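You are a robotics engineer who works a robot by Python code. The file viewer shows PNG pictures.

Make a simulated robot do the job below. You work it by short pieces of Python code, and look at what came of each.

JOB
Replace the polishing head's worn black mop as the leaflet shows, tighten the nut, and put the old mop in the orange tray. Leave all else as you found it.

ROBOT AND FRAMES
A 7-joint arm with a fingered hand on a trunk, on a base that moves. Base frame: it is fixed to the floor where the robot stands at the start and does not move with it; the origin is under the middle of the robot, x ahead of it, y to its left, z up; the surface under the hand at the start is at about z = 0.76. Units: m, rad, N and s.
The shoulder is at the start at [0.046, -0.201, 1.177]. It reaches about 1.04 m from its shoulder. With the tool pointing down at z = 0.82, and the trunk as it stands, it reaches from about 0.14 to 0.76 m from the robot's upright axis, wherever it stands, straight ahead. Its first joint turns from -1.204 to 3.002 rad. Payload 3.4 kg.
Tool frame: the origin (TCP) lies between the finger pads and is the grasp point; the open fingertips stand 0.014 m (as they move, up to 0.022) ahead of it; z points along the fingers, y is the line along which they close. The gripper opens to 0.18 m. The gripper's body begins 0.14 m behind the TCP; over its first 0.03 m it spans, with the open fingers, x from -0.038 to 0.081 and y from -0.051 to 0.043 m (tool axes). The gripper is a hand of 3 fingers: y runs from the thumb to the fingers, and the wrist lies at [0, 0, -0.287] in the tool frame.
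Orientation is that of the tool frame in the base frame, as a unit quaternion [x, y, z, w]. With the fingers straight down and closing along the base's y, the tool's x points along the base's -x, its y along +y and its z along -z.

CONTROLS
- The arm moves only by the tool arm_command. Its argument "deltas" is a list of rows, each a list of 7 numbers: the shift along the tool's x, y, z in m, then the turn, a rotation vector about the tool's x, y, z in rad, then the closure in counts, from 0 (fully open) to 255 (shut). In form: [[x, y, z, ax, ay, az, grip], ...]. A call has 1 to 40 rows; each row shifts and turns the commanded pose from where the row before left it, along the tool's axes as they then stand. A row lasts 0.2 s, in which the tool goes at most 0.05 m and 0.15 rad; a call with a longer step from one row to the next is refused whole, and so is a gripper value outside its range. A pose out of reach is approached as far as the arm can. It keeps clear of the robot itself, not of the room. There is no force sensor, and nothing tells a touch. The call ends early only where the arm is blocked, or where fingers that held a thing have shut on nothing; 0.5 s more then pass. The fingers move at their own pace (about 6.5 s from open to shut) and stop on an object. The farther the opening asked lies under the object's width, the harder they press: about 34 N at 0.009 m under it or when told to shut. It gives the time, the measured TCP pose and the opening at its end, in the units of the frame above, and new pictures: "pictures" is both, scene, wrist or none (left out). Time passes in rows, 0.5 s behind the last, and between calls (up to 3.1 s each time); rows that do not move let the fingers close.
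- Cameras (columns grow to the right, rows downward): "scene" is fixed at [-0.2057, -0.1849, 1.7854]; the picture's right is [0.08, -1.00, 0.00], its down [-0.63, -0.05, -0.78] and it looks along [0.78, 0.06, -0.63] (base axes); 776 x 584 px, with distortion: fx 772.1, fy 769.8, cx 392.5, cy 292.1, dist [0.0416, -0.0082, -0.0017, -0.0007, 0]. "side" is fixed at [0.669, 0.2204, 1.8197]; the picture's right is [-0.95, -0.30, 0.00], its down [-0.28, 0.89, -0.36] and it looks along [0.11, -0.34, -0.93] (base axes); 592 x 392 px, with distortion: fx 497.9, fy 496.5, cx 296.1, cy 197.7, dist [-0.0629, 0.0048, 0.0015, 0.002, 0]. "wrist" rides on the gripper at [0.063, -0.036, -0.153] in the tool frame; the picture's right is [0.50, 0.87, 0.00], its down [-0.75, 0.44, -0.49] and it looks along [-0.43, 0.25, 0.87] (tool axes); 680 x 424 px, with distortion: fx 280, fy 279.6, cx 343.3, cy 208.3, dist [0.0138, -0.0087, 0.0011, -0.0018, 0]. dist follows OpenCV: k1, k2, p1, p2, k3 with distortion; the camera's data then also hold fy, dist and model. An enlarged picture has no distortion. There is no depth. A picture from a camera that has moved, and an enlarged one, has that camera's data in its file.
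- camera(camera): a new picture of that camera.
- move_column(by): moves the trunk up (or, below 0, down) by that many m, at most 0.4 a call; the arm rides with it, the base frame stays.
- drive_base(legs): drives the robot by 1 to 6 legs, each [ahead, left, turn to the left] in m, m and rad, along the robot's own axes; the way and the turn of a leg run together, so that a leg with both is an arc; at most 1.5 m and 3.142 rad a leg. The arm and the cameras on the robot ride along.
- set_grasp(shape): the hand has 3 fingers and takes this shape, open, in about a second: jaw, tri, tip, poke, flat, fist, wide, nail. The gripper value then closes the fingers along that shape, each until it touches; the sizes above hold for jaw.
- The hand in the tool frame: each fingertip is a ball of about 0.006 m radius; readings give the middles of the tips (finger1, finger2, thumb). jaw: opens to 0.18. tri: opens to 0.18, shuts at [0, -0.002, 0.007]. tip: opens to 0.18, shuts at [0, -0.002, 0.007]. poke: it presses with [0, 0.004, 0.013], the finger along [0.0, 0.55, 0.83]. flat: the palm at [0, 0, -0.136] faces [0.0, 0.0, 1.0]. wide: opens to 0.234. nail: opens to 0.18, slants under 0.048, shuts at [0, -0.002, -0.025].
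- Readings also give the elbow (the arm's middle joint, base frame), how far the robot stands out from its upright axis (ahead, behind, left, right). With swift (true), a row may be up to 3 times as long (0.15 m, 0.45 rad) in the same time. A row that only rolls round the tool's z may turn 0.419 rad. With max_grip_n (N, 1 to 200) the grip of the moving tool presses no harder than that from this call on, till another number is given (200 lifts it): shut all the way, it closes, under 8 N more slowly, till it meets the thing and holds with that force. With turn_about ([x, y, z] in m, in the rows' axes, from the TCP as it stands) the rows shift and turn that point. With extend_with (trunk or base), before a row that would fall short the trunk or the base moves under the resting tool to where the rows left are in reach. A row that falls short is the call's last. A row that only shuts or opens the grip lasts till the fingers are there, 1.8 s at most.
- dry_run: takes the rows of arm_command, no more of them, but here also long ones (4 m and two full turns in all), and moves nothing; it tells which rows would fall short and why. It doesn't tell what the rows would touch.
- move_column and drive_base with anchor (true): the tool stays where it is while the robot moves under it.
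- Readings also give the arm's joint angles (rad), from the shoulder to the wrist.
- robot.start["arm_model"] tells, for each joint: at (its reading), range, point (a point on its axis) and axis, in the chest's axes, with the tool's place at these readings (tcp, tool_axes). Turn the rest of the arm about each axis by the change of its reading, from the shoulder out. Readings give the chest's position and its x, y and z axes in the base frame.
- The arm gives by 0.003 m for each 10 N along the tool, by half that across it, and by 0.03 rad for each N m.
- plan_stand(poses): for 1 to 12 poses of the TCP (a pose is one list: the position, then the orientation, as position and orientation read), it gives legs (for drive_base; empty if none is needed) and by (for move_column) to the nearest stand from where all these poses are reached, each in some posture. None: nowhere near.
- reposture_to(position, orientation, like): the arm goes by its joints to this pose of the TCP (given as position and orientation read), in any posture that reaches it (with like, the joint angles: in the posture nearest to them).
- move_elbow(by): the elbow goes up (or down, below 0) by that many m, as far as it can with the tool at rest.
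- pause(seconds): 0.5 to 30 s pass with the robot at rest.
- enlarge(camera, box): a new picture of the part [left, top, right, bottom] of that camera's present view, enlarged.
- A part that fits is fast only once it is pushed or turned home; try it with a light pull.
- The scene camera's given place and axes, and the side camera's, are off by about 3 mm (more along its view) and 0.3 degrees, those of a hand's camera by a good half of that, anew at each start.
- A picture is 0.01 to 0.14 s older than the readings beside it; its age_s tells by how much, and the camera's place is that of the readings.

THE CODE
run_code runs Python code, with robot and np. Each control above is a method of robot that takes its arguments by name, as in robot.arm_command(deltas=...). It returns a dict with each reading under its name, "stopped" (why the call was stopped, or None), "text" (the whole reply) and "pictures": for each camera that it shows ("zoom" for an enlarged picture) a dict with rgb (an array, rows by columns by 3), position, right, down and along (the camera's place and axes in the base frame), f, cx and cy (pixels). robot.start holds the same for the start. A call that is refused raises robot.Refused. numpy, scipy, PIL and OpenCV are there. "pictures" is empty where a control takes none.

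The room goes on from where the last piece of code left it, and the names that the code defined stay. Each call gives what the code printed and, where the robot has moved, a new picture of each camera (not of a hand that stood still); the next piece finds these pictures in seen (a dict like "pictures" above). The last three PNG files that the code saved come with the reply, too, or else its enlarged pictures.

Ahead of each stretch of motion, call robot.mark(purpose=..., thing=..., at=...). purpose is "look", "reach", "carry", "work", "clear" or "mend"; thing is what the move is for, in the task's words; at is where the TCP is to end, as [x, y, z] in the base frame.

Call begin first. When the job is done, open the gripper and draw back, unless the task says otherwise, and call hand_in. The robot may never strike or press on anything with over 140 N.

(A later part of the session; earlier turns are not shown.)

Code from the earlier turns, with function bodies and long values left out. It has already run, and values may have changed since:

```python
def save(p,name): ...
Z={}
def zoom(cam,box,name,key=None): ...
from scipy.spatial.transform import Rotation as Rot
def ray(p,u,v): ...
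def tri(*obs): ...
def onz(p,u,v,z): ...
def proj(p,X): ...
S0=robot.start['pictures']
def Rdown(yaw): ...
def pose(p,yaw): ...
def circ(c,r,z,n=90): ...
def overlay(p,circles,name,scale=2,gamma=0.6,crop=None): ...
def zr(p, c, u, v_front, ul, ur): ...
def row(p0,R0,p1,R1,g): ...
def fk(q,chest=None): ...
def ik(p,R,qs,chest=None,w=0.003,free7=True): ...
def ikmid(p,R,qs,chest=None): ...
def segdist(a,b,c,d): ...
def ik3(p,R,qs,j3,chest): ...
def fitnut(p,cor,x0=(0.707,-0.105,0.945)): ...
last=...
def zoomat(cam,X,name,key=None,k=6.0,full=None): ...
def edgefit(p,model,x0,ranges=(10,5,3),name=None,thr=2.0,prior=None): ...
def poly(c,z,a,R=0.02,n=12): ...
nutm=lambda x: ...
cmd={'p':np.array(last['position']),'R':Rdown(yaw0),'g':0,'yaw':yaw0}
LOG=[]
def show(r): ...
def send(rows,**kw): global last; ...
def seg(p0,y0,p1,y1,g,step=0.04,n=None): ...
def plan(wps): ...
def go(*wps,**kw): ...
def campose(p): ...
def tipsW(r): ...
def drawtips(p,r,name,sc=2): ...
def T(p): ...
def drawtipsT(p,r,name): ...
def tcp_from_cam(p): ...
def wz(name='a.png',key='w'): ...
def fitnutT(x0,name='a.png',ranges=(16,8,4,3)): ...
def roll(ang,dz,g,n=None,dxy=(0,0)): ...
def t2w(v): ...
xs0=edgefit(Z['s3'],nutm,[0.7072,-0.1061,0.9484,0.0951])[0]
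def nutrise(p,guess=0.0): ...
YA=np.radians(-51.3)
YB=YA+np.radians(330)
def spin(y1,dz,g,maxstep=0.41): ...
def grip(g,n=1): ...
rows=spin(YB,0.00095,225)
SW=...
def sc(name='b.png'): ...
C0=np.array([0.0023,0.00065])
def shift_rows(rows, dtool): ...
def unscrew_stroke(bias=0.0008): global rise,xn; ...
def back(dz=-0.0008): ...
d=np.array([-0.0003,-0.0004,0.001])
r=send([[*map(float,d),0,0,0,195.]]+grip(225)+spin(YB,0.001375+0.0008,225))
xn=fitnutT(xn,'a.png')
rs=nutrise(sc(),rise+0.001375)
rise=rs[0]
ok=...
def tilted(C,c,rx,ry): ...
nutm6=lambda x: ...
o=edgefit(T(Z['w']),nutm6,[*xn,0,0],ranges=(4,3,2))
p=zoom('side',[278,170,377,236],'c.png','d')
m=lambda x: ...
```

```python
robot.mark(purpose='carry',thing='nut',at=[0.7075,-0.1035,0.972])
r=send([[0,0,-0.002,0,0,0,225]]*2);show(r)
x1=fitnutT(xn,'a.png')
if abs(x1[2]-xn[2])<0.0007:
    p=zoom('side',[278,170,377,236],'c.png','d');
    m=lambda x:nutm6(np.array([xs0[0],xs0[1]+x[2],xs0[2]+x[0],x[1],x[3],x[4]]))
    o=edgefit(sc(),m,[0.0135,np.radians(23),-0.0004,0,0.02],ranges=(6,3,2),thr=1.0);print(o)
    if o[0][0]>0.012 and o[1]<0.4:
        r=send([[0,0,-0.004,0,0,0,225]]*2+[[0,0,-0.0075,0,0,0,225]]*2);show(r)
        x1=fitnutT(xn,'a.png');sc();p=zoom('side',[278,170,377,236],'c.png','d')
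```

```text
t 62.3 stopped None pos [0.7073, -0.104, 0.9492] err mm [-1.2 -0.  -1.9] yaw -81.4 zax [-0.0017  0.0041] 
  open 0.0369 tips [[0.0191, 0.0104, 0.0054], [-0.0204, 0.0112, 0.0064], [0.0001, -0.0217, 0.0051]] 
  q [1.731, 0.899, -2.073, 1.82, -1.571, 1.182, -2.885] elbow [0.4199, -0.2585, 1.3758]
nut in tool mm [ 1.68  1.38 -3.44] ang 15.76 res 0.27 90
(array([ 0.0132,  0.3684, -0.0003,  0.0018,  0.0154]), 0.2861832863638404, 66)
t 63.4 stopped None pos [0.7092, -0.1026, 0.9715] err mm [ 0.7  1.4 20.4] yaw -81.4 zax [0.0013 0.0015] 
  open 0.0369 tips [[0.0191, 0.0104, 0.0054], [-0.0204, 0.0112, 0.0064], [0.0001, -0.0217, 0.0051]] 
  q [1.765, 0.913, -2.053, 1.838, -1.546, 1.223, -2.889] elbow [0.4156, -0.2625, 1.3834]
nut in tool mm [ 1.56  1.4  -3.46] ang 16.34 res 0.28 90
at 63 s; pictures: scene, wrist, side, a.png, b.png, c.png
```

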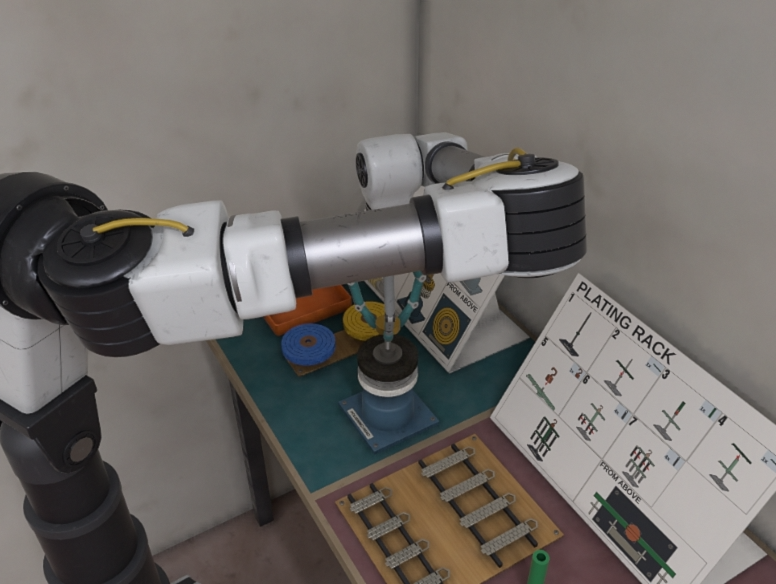

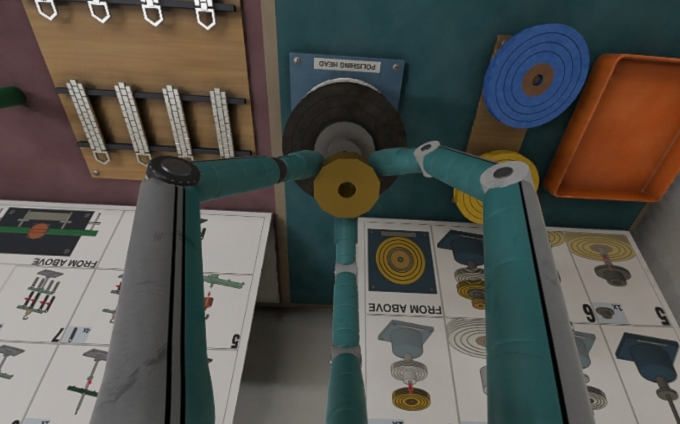

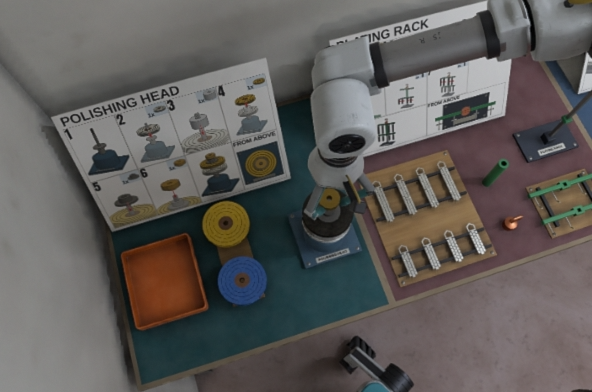

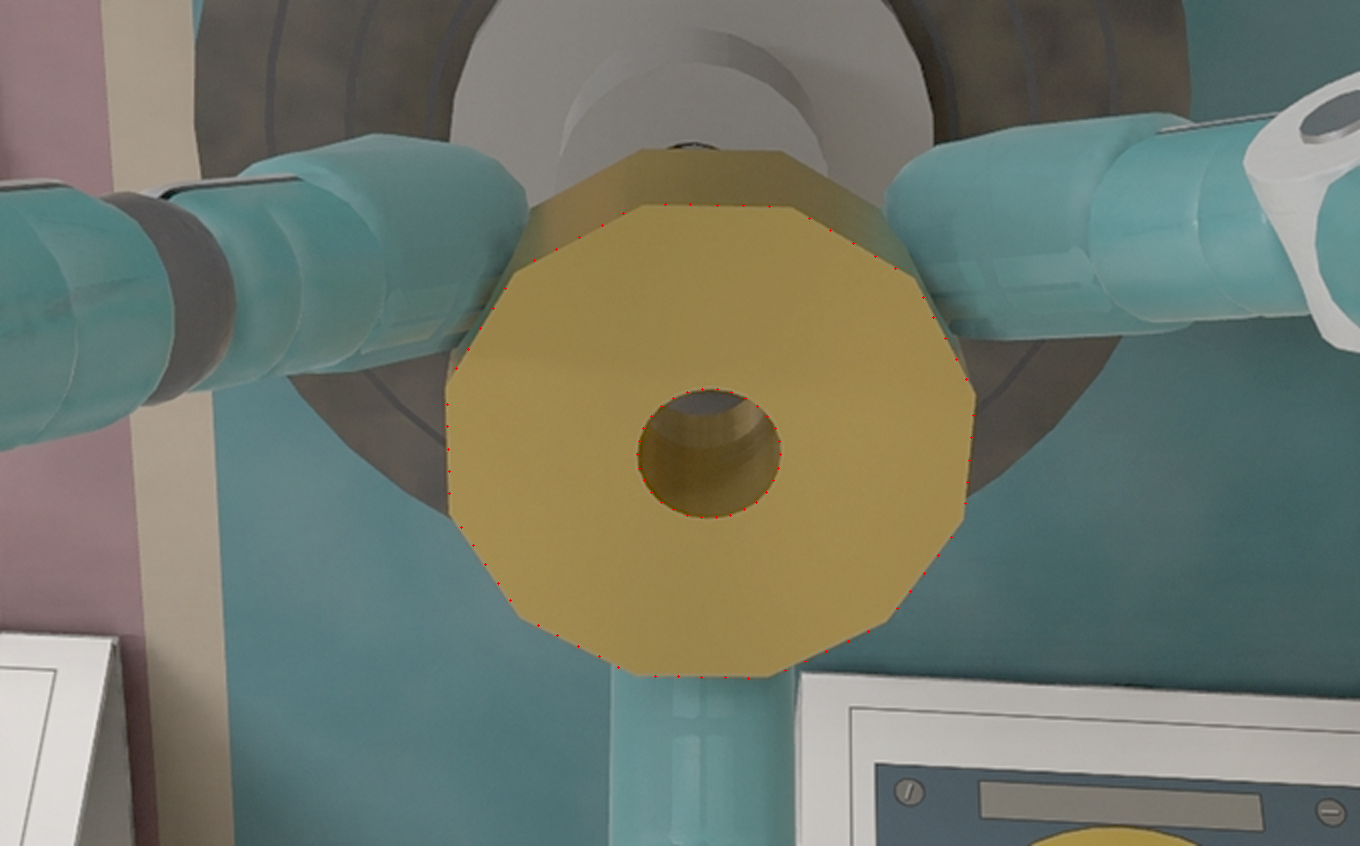

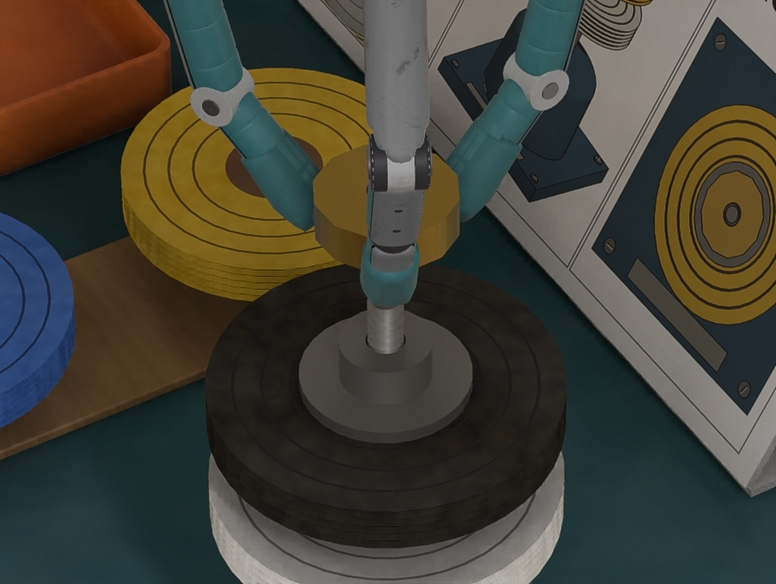

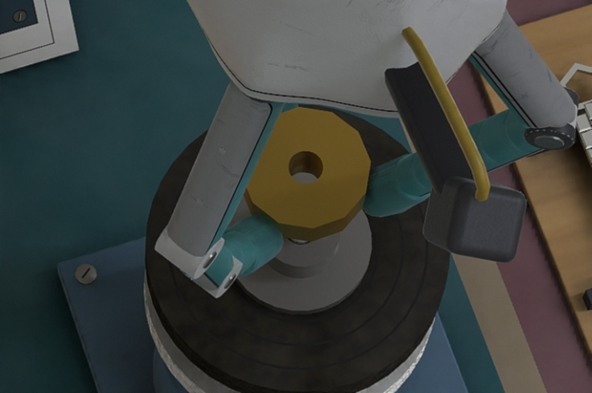

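```python
def sync():
    w=robot.camera(camera='wrist')['pictures']['wrist']
    pc,Rc=tcp_from_cam(w)
    Rm=Rot.from_quat([Rot.from_matrix(Rc).as_quat(),Rot.from_quat(last['orientation']).as_quat()]).mean()
    y=Rm.apply([0,1,0]);yw=np.arctan2(-y[0],y[1]);yw+=2*np.pi*np.round((cmd['yaw']-yw)/(2*np.pi))
    cmd.update(p=(pc+np.array(last['position']))/2,yaw=yw,R=Rm);return w
from math import comb
def curve(ctrl,yaw=None,g=None,v=0.03,n=None,R1=None,g_from=0.0):
    """smooth Bezier path from the present pose through control points; ends upright at yaw"""
    P=np.array([cmd['p']]+[np.array(c,float) for c in ctrl]);k=len(P)-1
    t=np.linspace(0,1,400)[:,None];B=sum(comb(k,i)*t**i*(1-t)**(k-i)*P[i] for i in range(k+1))
    L=np.r_[0,np.cumsum(np.linalg.norm(np.diff(B,axis=0),axis=1))]
    yaw=cmd['yaw'] if yaw is None else yaw;g=cmd['g'] if g is None else g
    n=max(n or 2,int(np.ceil(1.3*L[-1]/v)),int(np.ceil(1.3*abs(yaw-cmd['yaw'])/0.14)))
    u=np.linspace(0,1,n+1);s=0.5*u+0.5*(3*u**2-2*u**3)
    pts=np.stack([np.interp(s*L[-1],L,B[:,i]) for i in range(3)],1)
    tilt0=(cmd['R']*Rdown(cmd['yaw']).inv()).as_rotvec();tilt1=np.zeros(3) if R1 is None else np.array(R1)
    Rs=[Rot.from_rotvec(tilt0*(1-a)+tilt1*a)*Rdown(cmd['yaw']+(yaw-cmd['yaw'])*a) for a in s]
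    rows=[row(pts[i],Rs[i],pts[i+1],Rs[i+1],g if s[i+1]>g_from else cmd['g']) for i in range(n)]
    cmd.update(p=pts[-1],yaw=yaw,g=g,R=Rs[-1]);return rows
def run(rows,**kw):
    d=robot.dry_run(deltas=rows)
    if 'row' in str(d.get('would fall short')): print('DRY',d['text']);return None
    r=send(rows,**kw);show(r)
    if r['stopped']: print(r['text'])
    return r
sync();print(cmd)
NUTP=np.array([0.705,0.052])
robot.mark(purpose='carry',thing='nut: set it down on the mat',at=[0.705,0.052,0.775])
rows=curve([[0.707,-0.06,0.985],[0.705,0.052,0.99],[0.705,0.052,0.90],[0.705,0.052,0.79]],yaw=np.radians(270),v=0.035)
print(len(rows));r=run(rows)
x1=fitnutT(xn,'a.png')
p=zoomat('scene',[0.705,0.052,0.78],'b.png','s');p=zoomat('side',[0.705,0.052,0.78],'c.png','d')
```

```text
{'p': array([ 0.7084, -0.104 ,  0.9715]), 'R': Rotation.from_matrix(array([[-0.149 ,  0.9888, -0.0002],
                            [ 0.9888,  0.149 ,  0.0023],
                            [ 0.0023,  0.0001, -1.    ]])), 'g': 225, 'yaw': np.float64(4.861990645189198)}
12
t 66.4 stopped None pos [0.7037, 0.0527, 0.7913] err mm [-1.3  0.7  1.3] yaw -89.7 zax [-0.0014  0.0042] 
  open 0.0365 tips [[0.0191, 0.0104, 0.0054], [-0.0204, 0.0112, 0.0064], [-0.0005, -0.0233, 0.0059]] 
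  q [1.433, 0.515, -2.131, 1.775, -1.861, 0.995, -2.255] elbow [0.5476, -0.19, 1.2815]
nut in tool mm [ 1.79  0.82 -3.68] ang 15.79 res 0.24 90
at 66 s; pictures: scene, wrist, side, a.png, b.png, c.png
```

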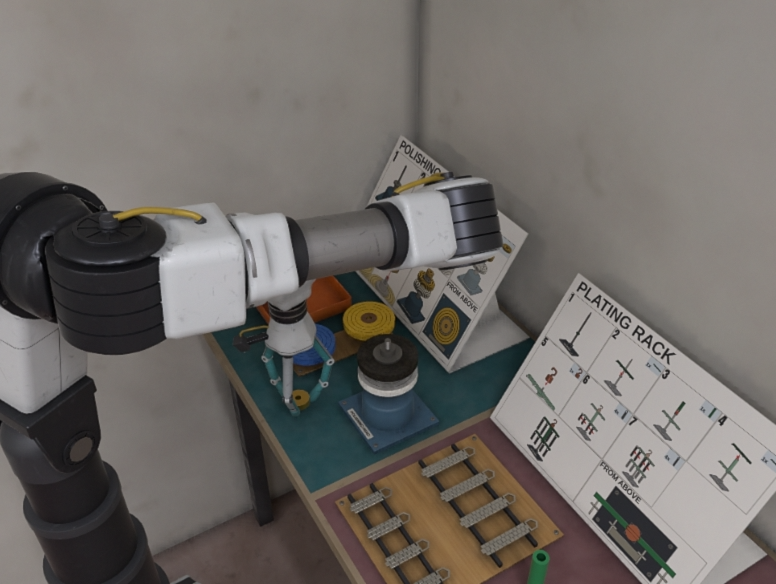

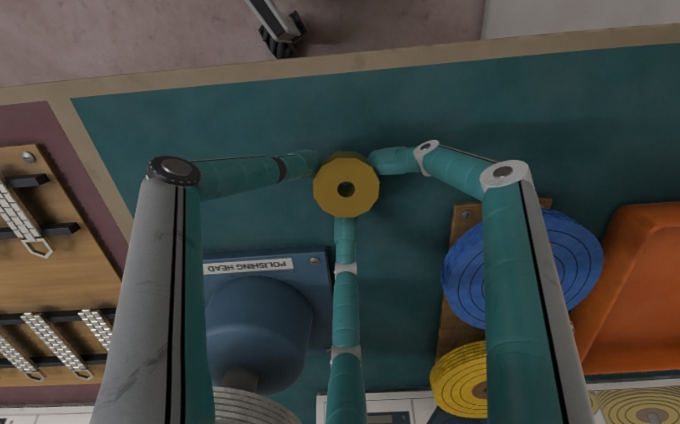

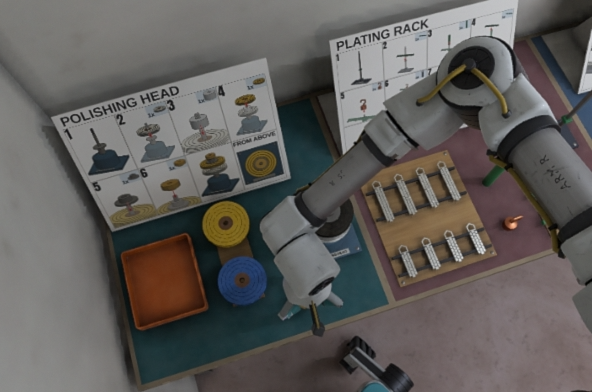

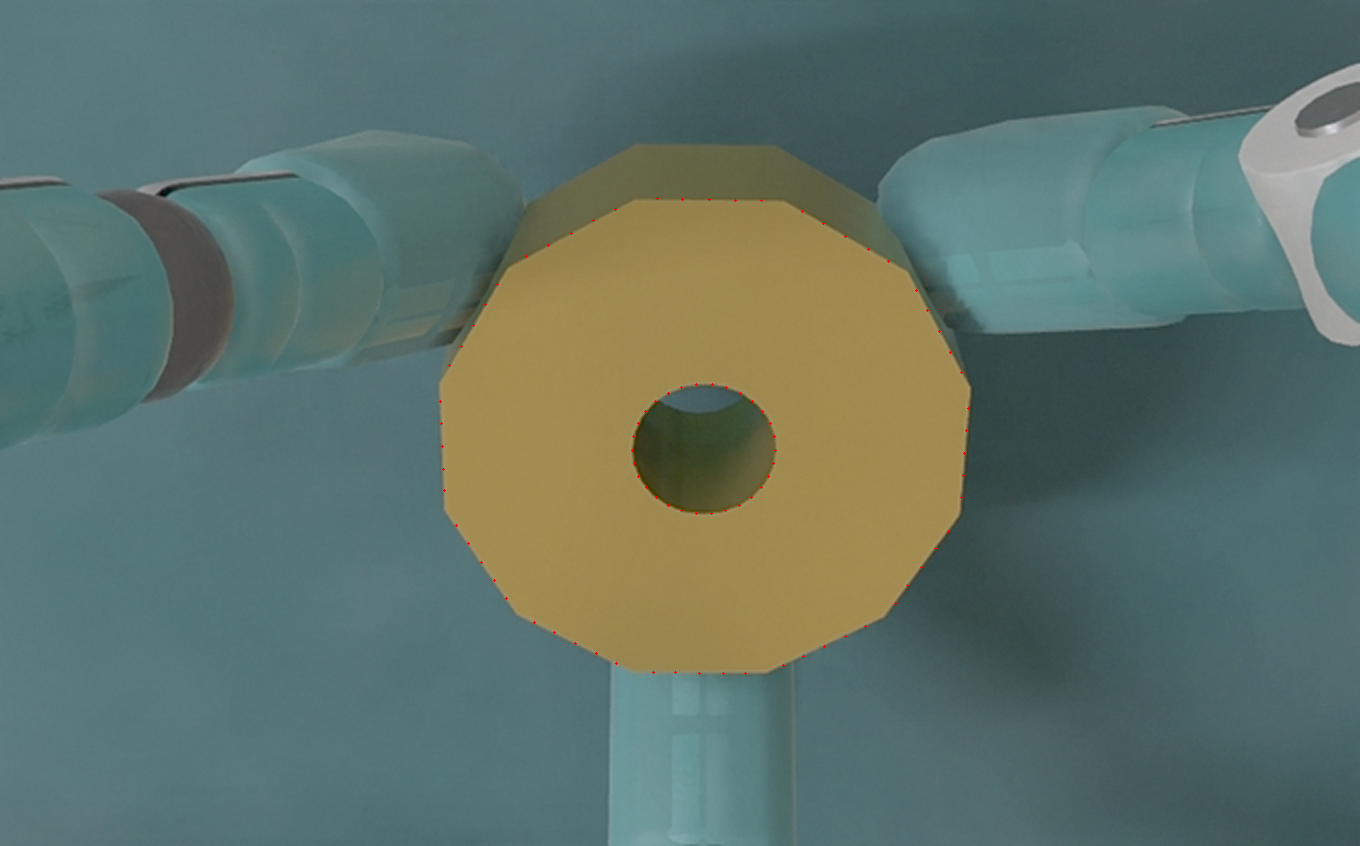

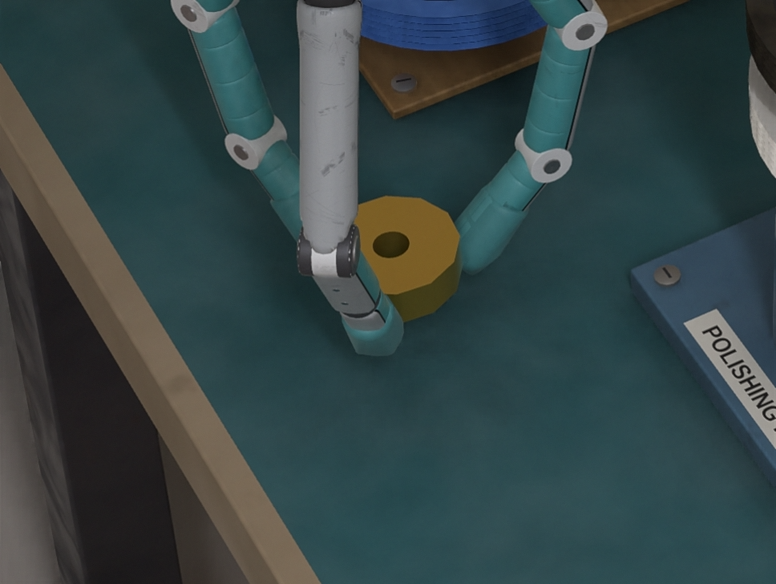

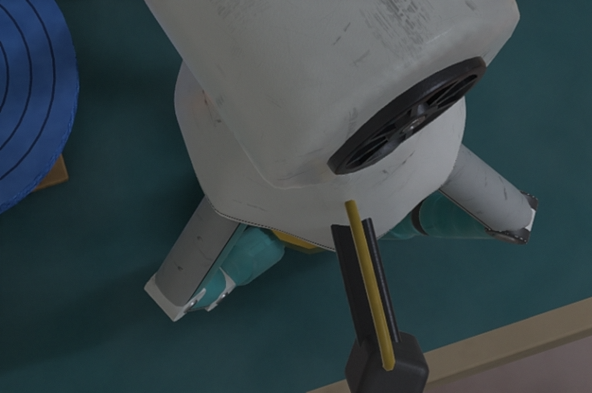

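```python
w=sync()
p=zoom('wrist',[20,65,133,136],'a.png','wc')
p=zoom('scene',[250,440,380,538],'b.png','sc')
p=zoom('side',[335,270,434,336],'c.png','dc')
print(tri((w,71,98),(S0['wrist'],483,203)))
```

```text
(array([0.5329, 0.0076, 0.7571]), [0.0013, 0.0013])
at 66 s; pictures: a.png, b.png, c.png
```

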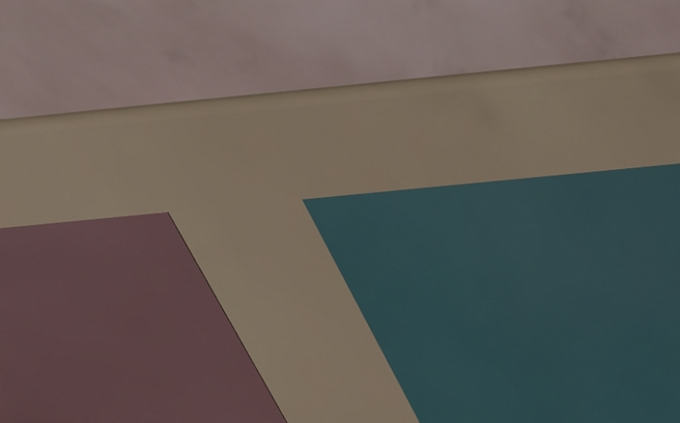

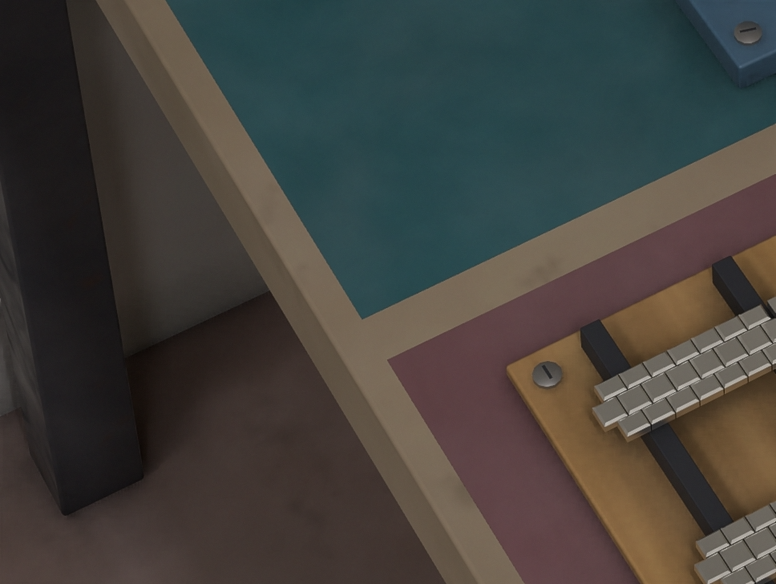

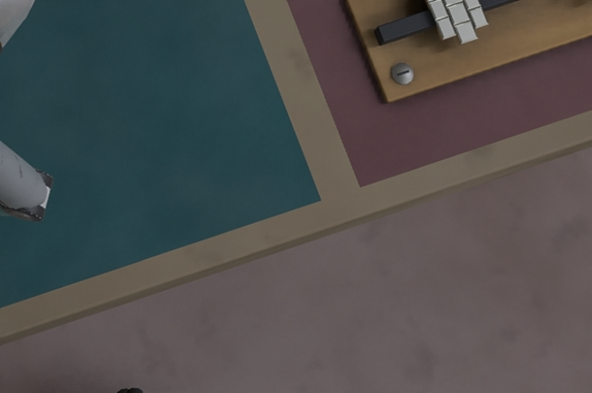

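```python
print(tri((Z['sc'],362,320),(Z['dc'],321,200)))
print(tri((Z['wc'],302.5,199.5),(Z['dc'],321,200)))
zt=tri((Z['sc'],362,320),(Z['dc'],321,200))[0][2]-(0.9471-0.9425);print('table',zt,cmd['p'])
if abs(zt-0.761)<0.002:
    r=run(curve([[0.705,0.052,0.7742]],n=4)+grip(180))
    xN=fitnutT(xn,'a.png');sync();print(cmd['p']);NUTP=cmd['p'].copy();NUTYAW=cmd['yaw']
    p=zoomat('scene',[0.705,0.052,0.78],'b.png','s')
    p=zoom('scene',[323,290,453,388],'c.png','sF')
```

```text
(array([0.5333, 0.0029, 0.7669]), [0.0006, 0.0006])
(array([0.5302, 0.0018, 0.7516]), [0.0017, 0.0017])
table 0.7622747714780918 [0.7035 0.0526 0.7906]
t 68.5 stopped None pos [0.7059, 0.0531, 0.7745] err mm [0.9 1.1 0.3] yaw -90.1 zax [ 0.0042 -0.0014] 
  open 0.0537 tips [[0.0289, 0.0175, 0.0068], [-0.0277, 0.0163, 0.0069], [0.0, -0.0335, 0.0064]] 
  q [1.403, 0.501, -2.136, 1.744, -1.885, 0.976, -2.248] elbow [0.5484, -0.1912, 1.2719]
nut in tool mm [ 2.06  0.16 -2.22] ang 15.84 res 0.24 90
[0.7055 0.0528 0.7744]
at 68 s; pictures: scene, wrist, side, a.png, b.png, c.png
```

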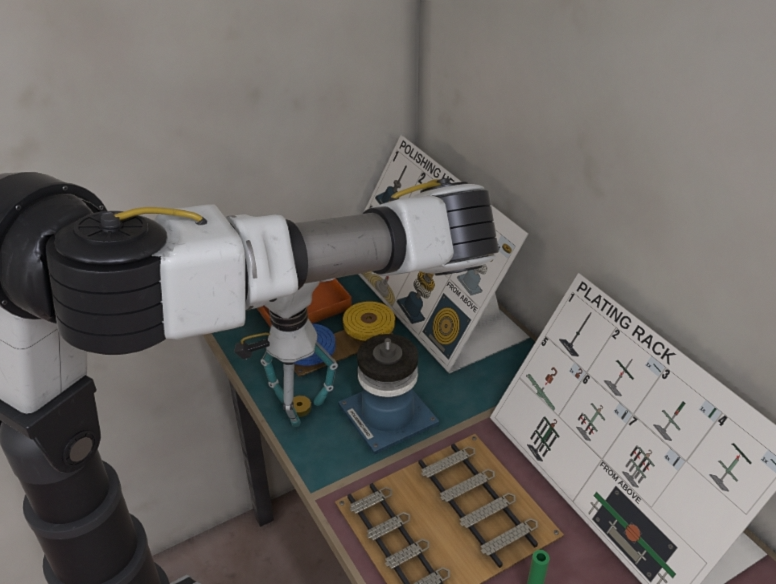

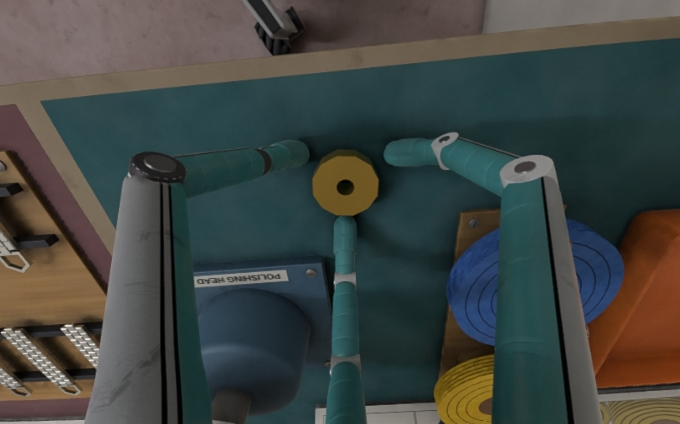

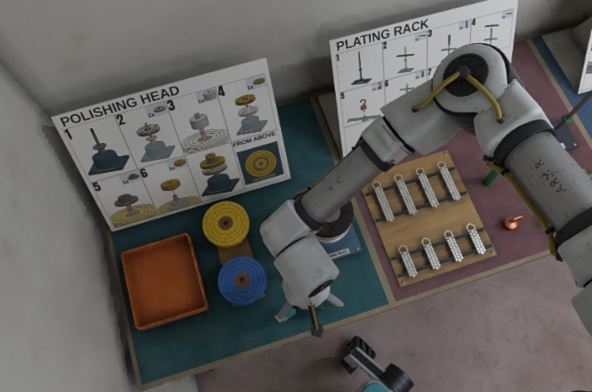

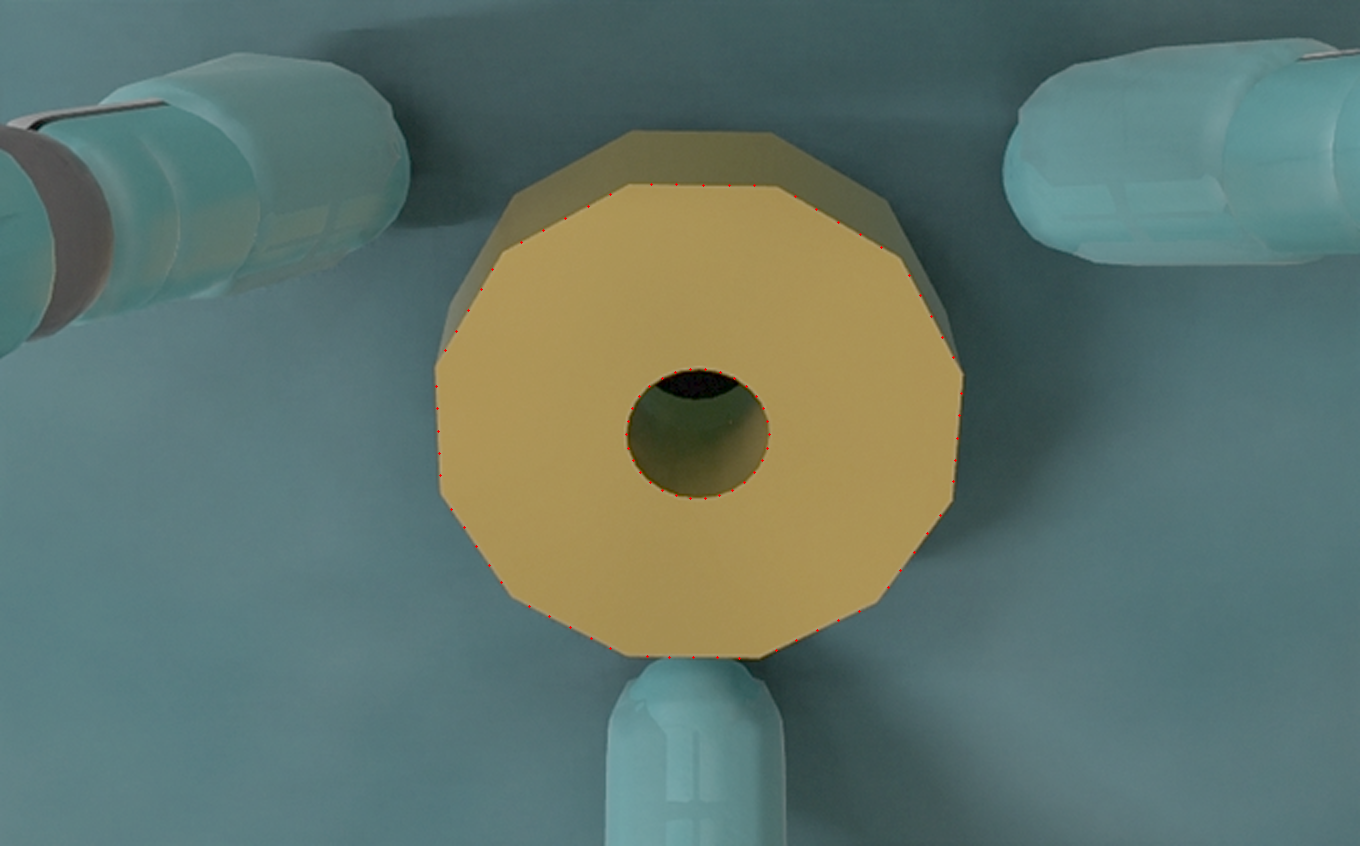

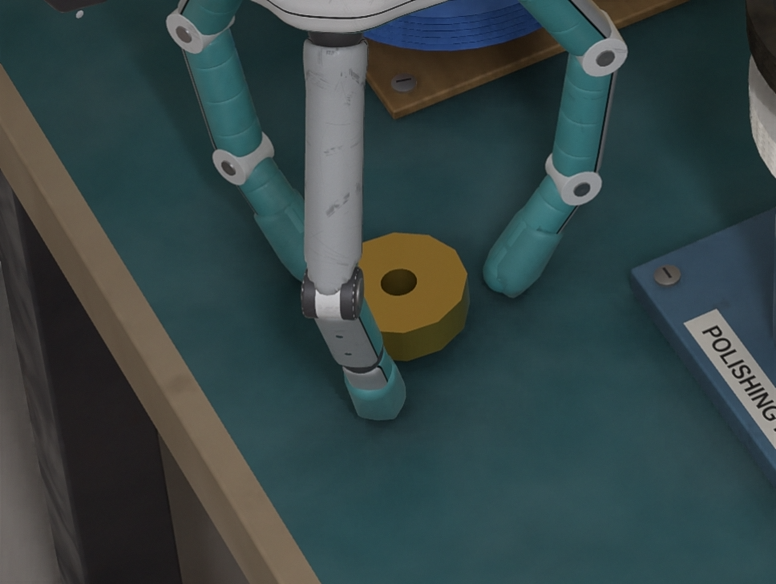

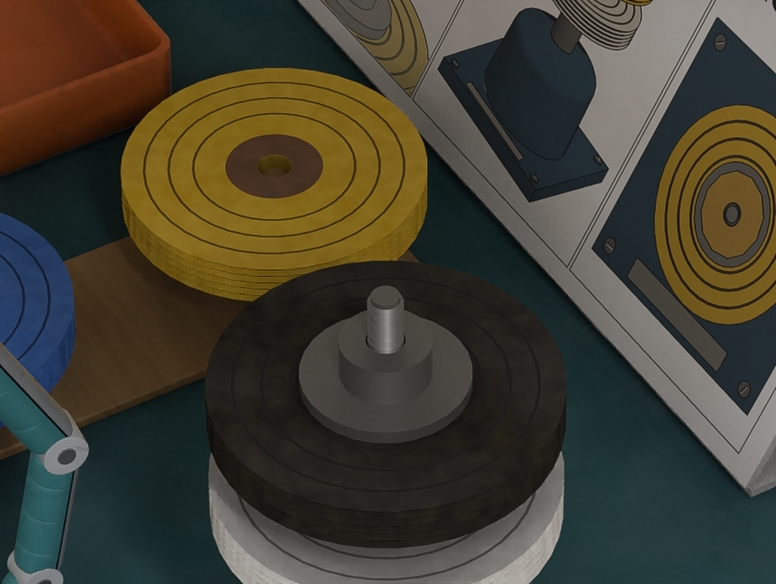

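```python
AX=np.array([0.7078,-0.1036])
robot.mark(purpose='reach',thing='flange on the spindle',at=[AX[0],AX[1],0.9262])
rows=curve([[0.7055,0.0528,0.93],[0.706,0.04,1.03],[*AX,1.03],[*AX,0.99],[*AX,0.936]],yaw=np.radians(255),g=191,g_from=0.15,v=0.04)
P=np.array(NUTP);print(len(rows))
r=run(rows)
flm=lambda x:[circ(x,0.024,x[2]+0.012,70),circ(x,0.013,x[2],40)]
def fitT(model,x0,name='a.png',ranges=(14,8,4,3),thr=1.0,p=None,label=''):
    p=p or wz(name);o=edgefit(T(p),model,x0,ranges=ranges,name=name,thr=thr)
    print(label,'in tool mm',np.round(o[0]*1e3,2),'res',round(o[1],2),o[2]);return o[0]
xf=fitT(flm,[*C0,0.0133],label='flange')
spm=lambda x:[circ(x,x[2],xf[2]-0.016,40)]
xsp=fitT(spm,[xf[0],xf[1],0.004],name='c.png',ranges=(4,3),p=Z['w'],label='spindle')
sc();
```

```text
13
t 71.5 stopped None pos [0.71, -0.104, 0.9353] err mm [ 2.2 -0.4 -0.7] yaw -104.7 zax [-0.0016 -0.0012] 
  open 0.0447 tips [[0.0251, 0.0153, 0.0066], [-0.0248, 0.0135, 0.0071], [-0.0006, -0.0289, 0.0077]] 
  q [1.696, 0.89, -2.066, 1.803, -1.593, 1.168, -2.477] elbow [0.4208, -0.2583, 1.3661]
flange in tool mm [ 2.68 -1.34 13.61] res 0.26 99
spindle in tool mm [ 2.41 -1.31  4.01] res 0.24 36
at 72 s; pictures: scene, wrist, side, a.png, c.png, b.png
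```

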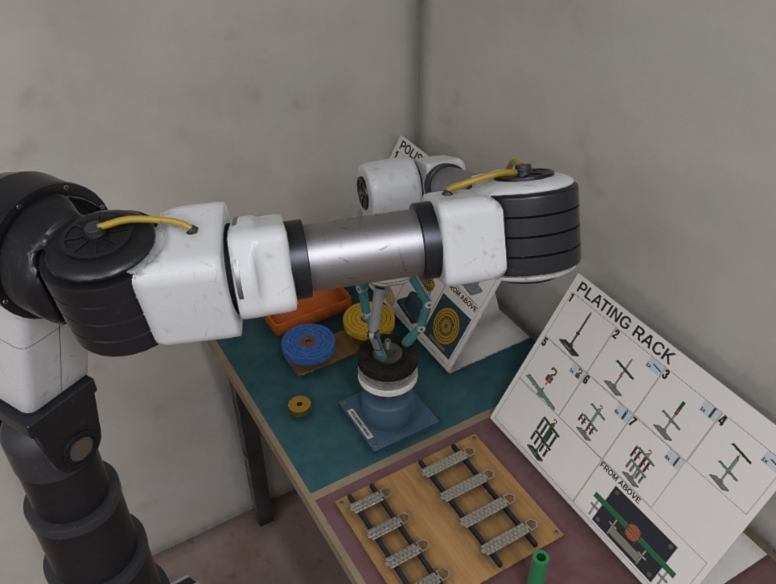

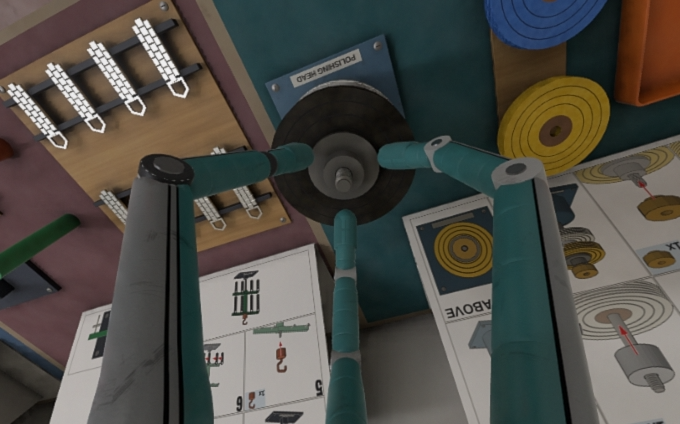

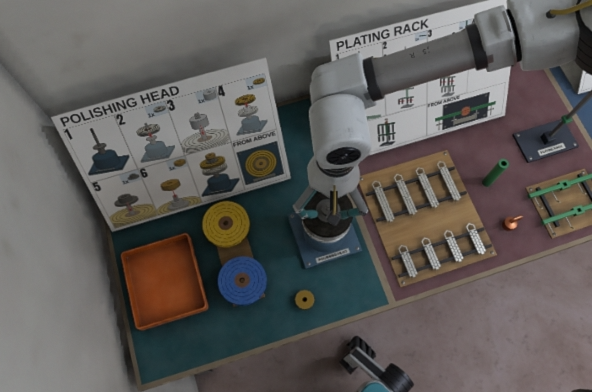

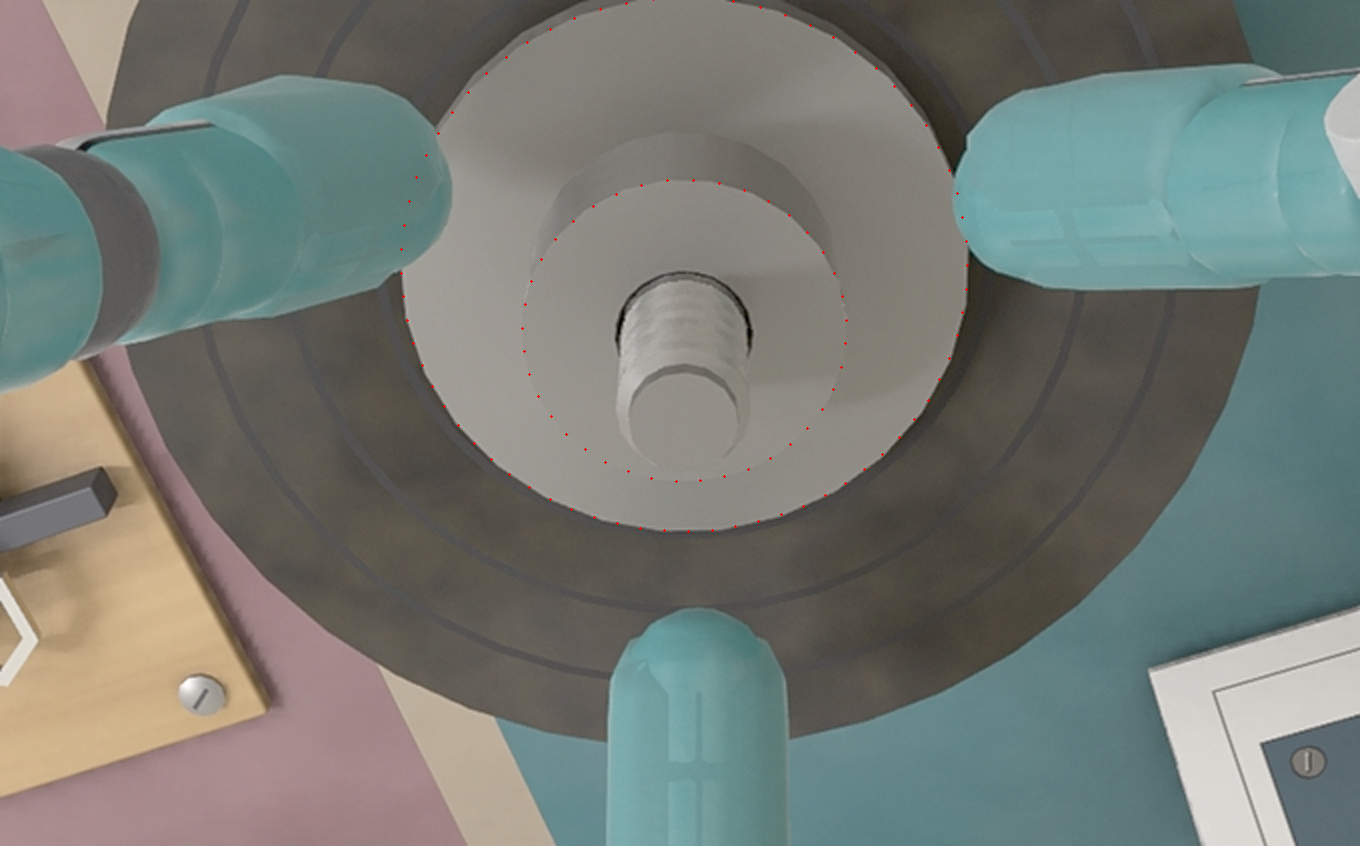

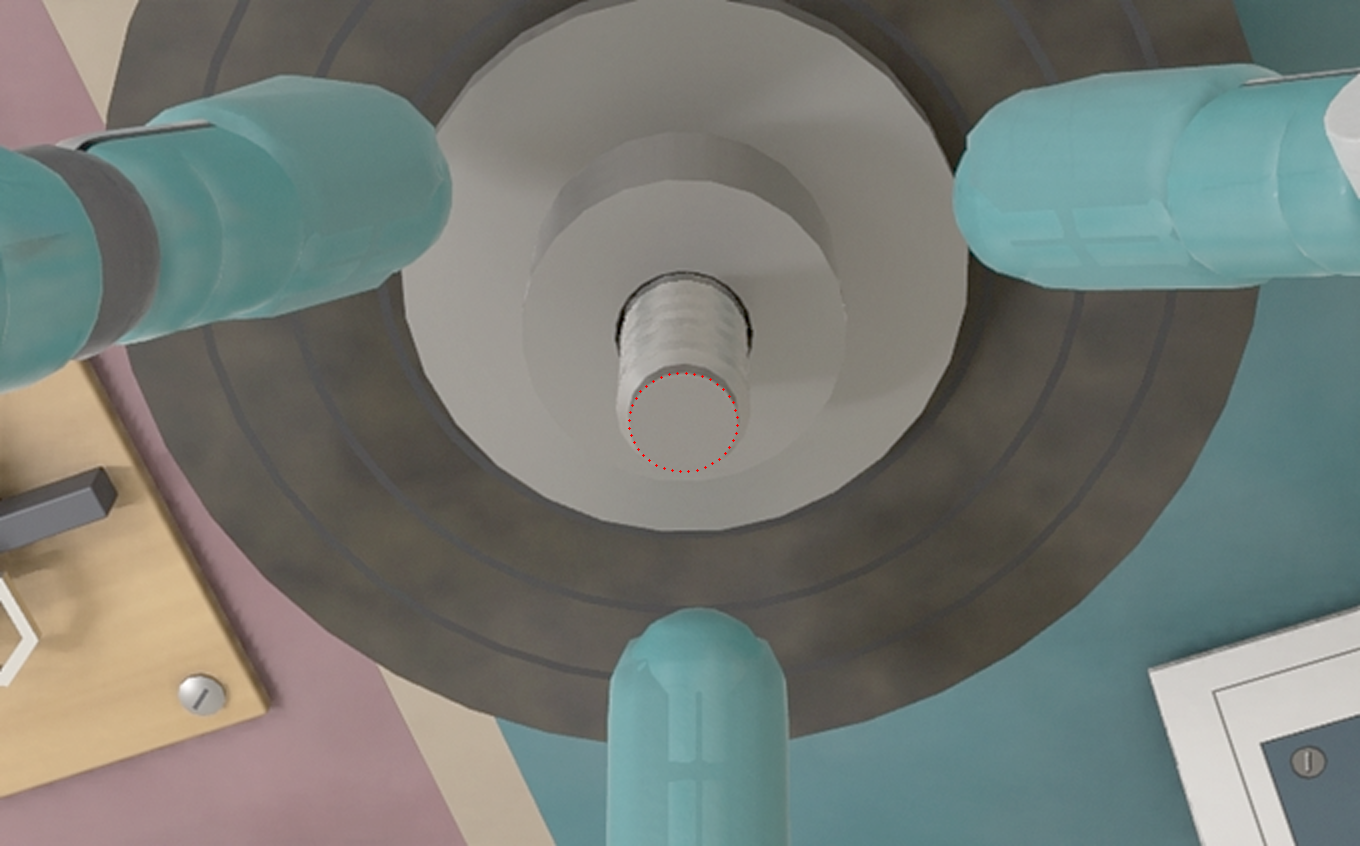

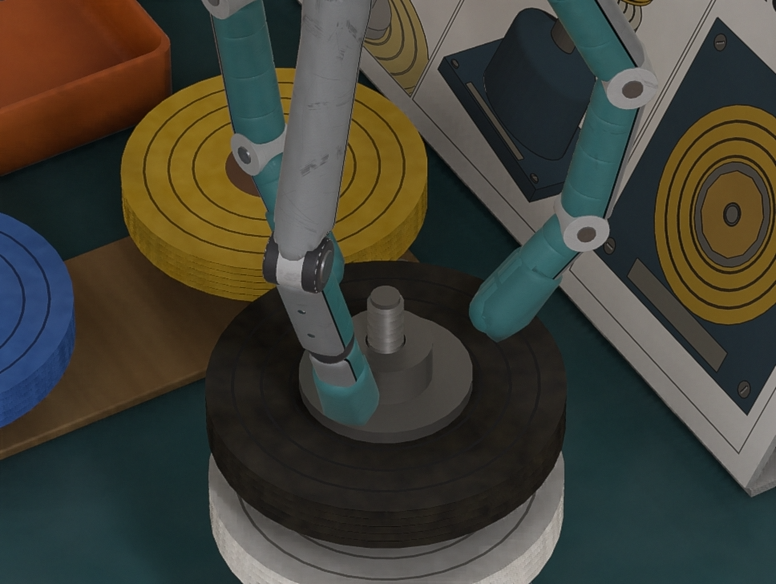

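```python
C0=np.array([0.00215,0.0005])
def tmove(d,n,g=None,rot=(0,0,0)):
    g=cmd['g'] if g is None else g;cmd['g']=g;cmd['p']=cmd['p']+t2w(np.array(d));cmd['yaw']-=rot[2]
    return [[*map(float,np.array(d)/n),*map(float,np.array(rot)/n),float(g)] for _ in range(n)]
sync()
r=run(tmove([0.0004,-0.0018,0.0104],3)+grip(240,2),max_grip_n=15)
xf=fitT(flm,[*C0,0.0031],label='flange')
xsp=fitT(spm,[xf[0],xf[1],0.004],name='c.png',ranges=(4,3),p=Z['w'],label='spindle')
sc();sync();print(cmd['p'])
```

```text
t 73.6 stopped None pos [0.7076, -0.104, 0.9258] err mm [-1.  -0.4  0.6] yaw -104.5 zax [ 0.0028 -0.0004] 
  open 0.0319 tips [[0.0195, 0.0136, 0.0066], [-0.022, 0.0107, 0.0077], [-0.0002, -0.0197, 0.007]] 
  q [1.679, 0.89, -2.07, 1.805, -1.611, 1.15, -2.471] elbow [0.4253, -0.2584, 1.3609]
flange in tool mm [1.48 1.92 3.99] res 0.31 102
spindle in tool mm [1.76 1.54 4.01] res 0.25 31
[ 0.7073 -0.1041  0.9253]
at 74 s; pictures: scene, wrist, side, a.png, c.png, b.png
```

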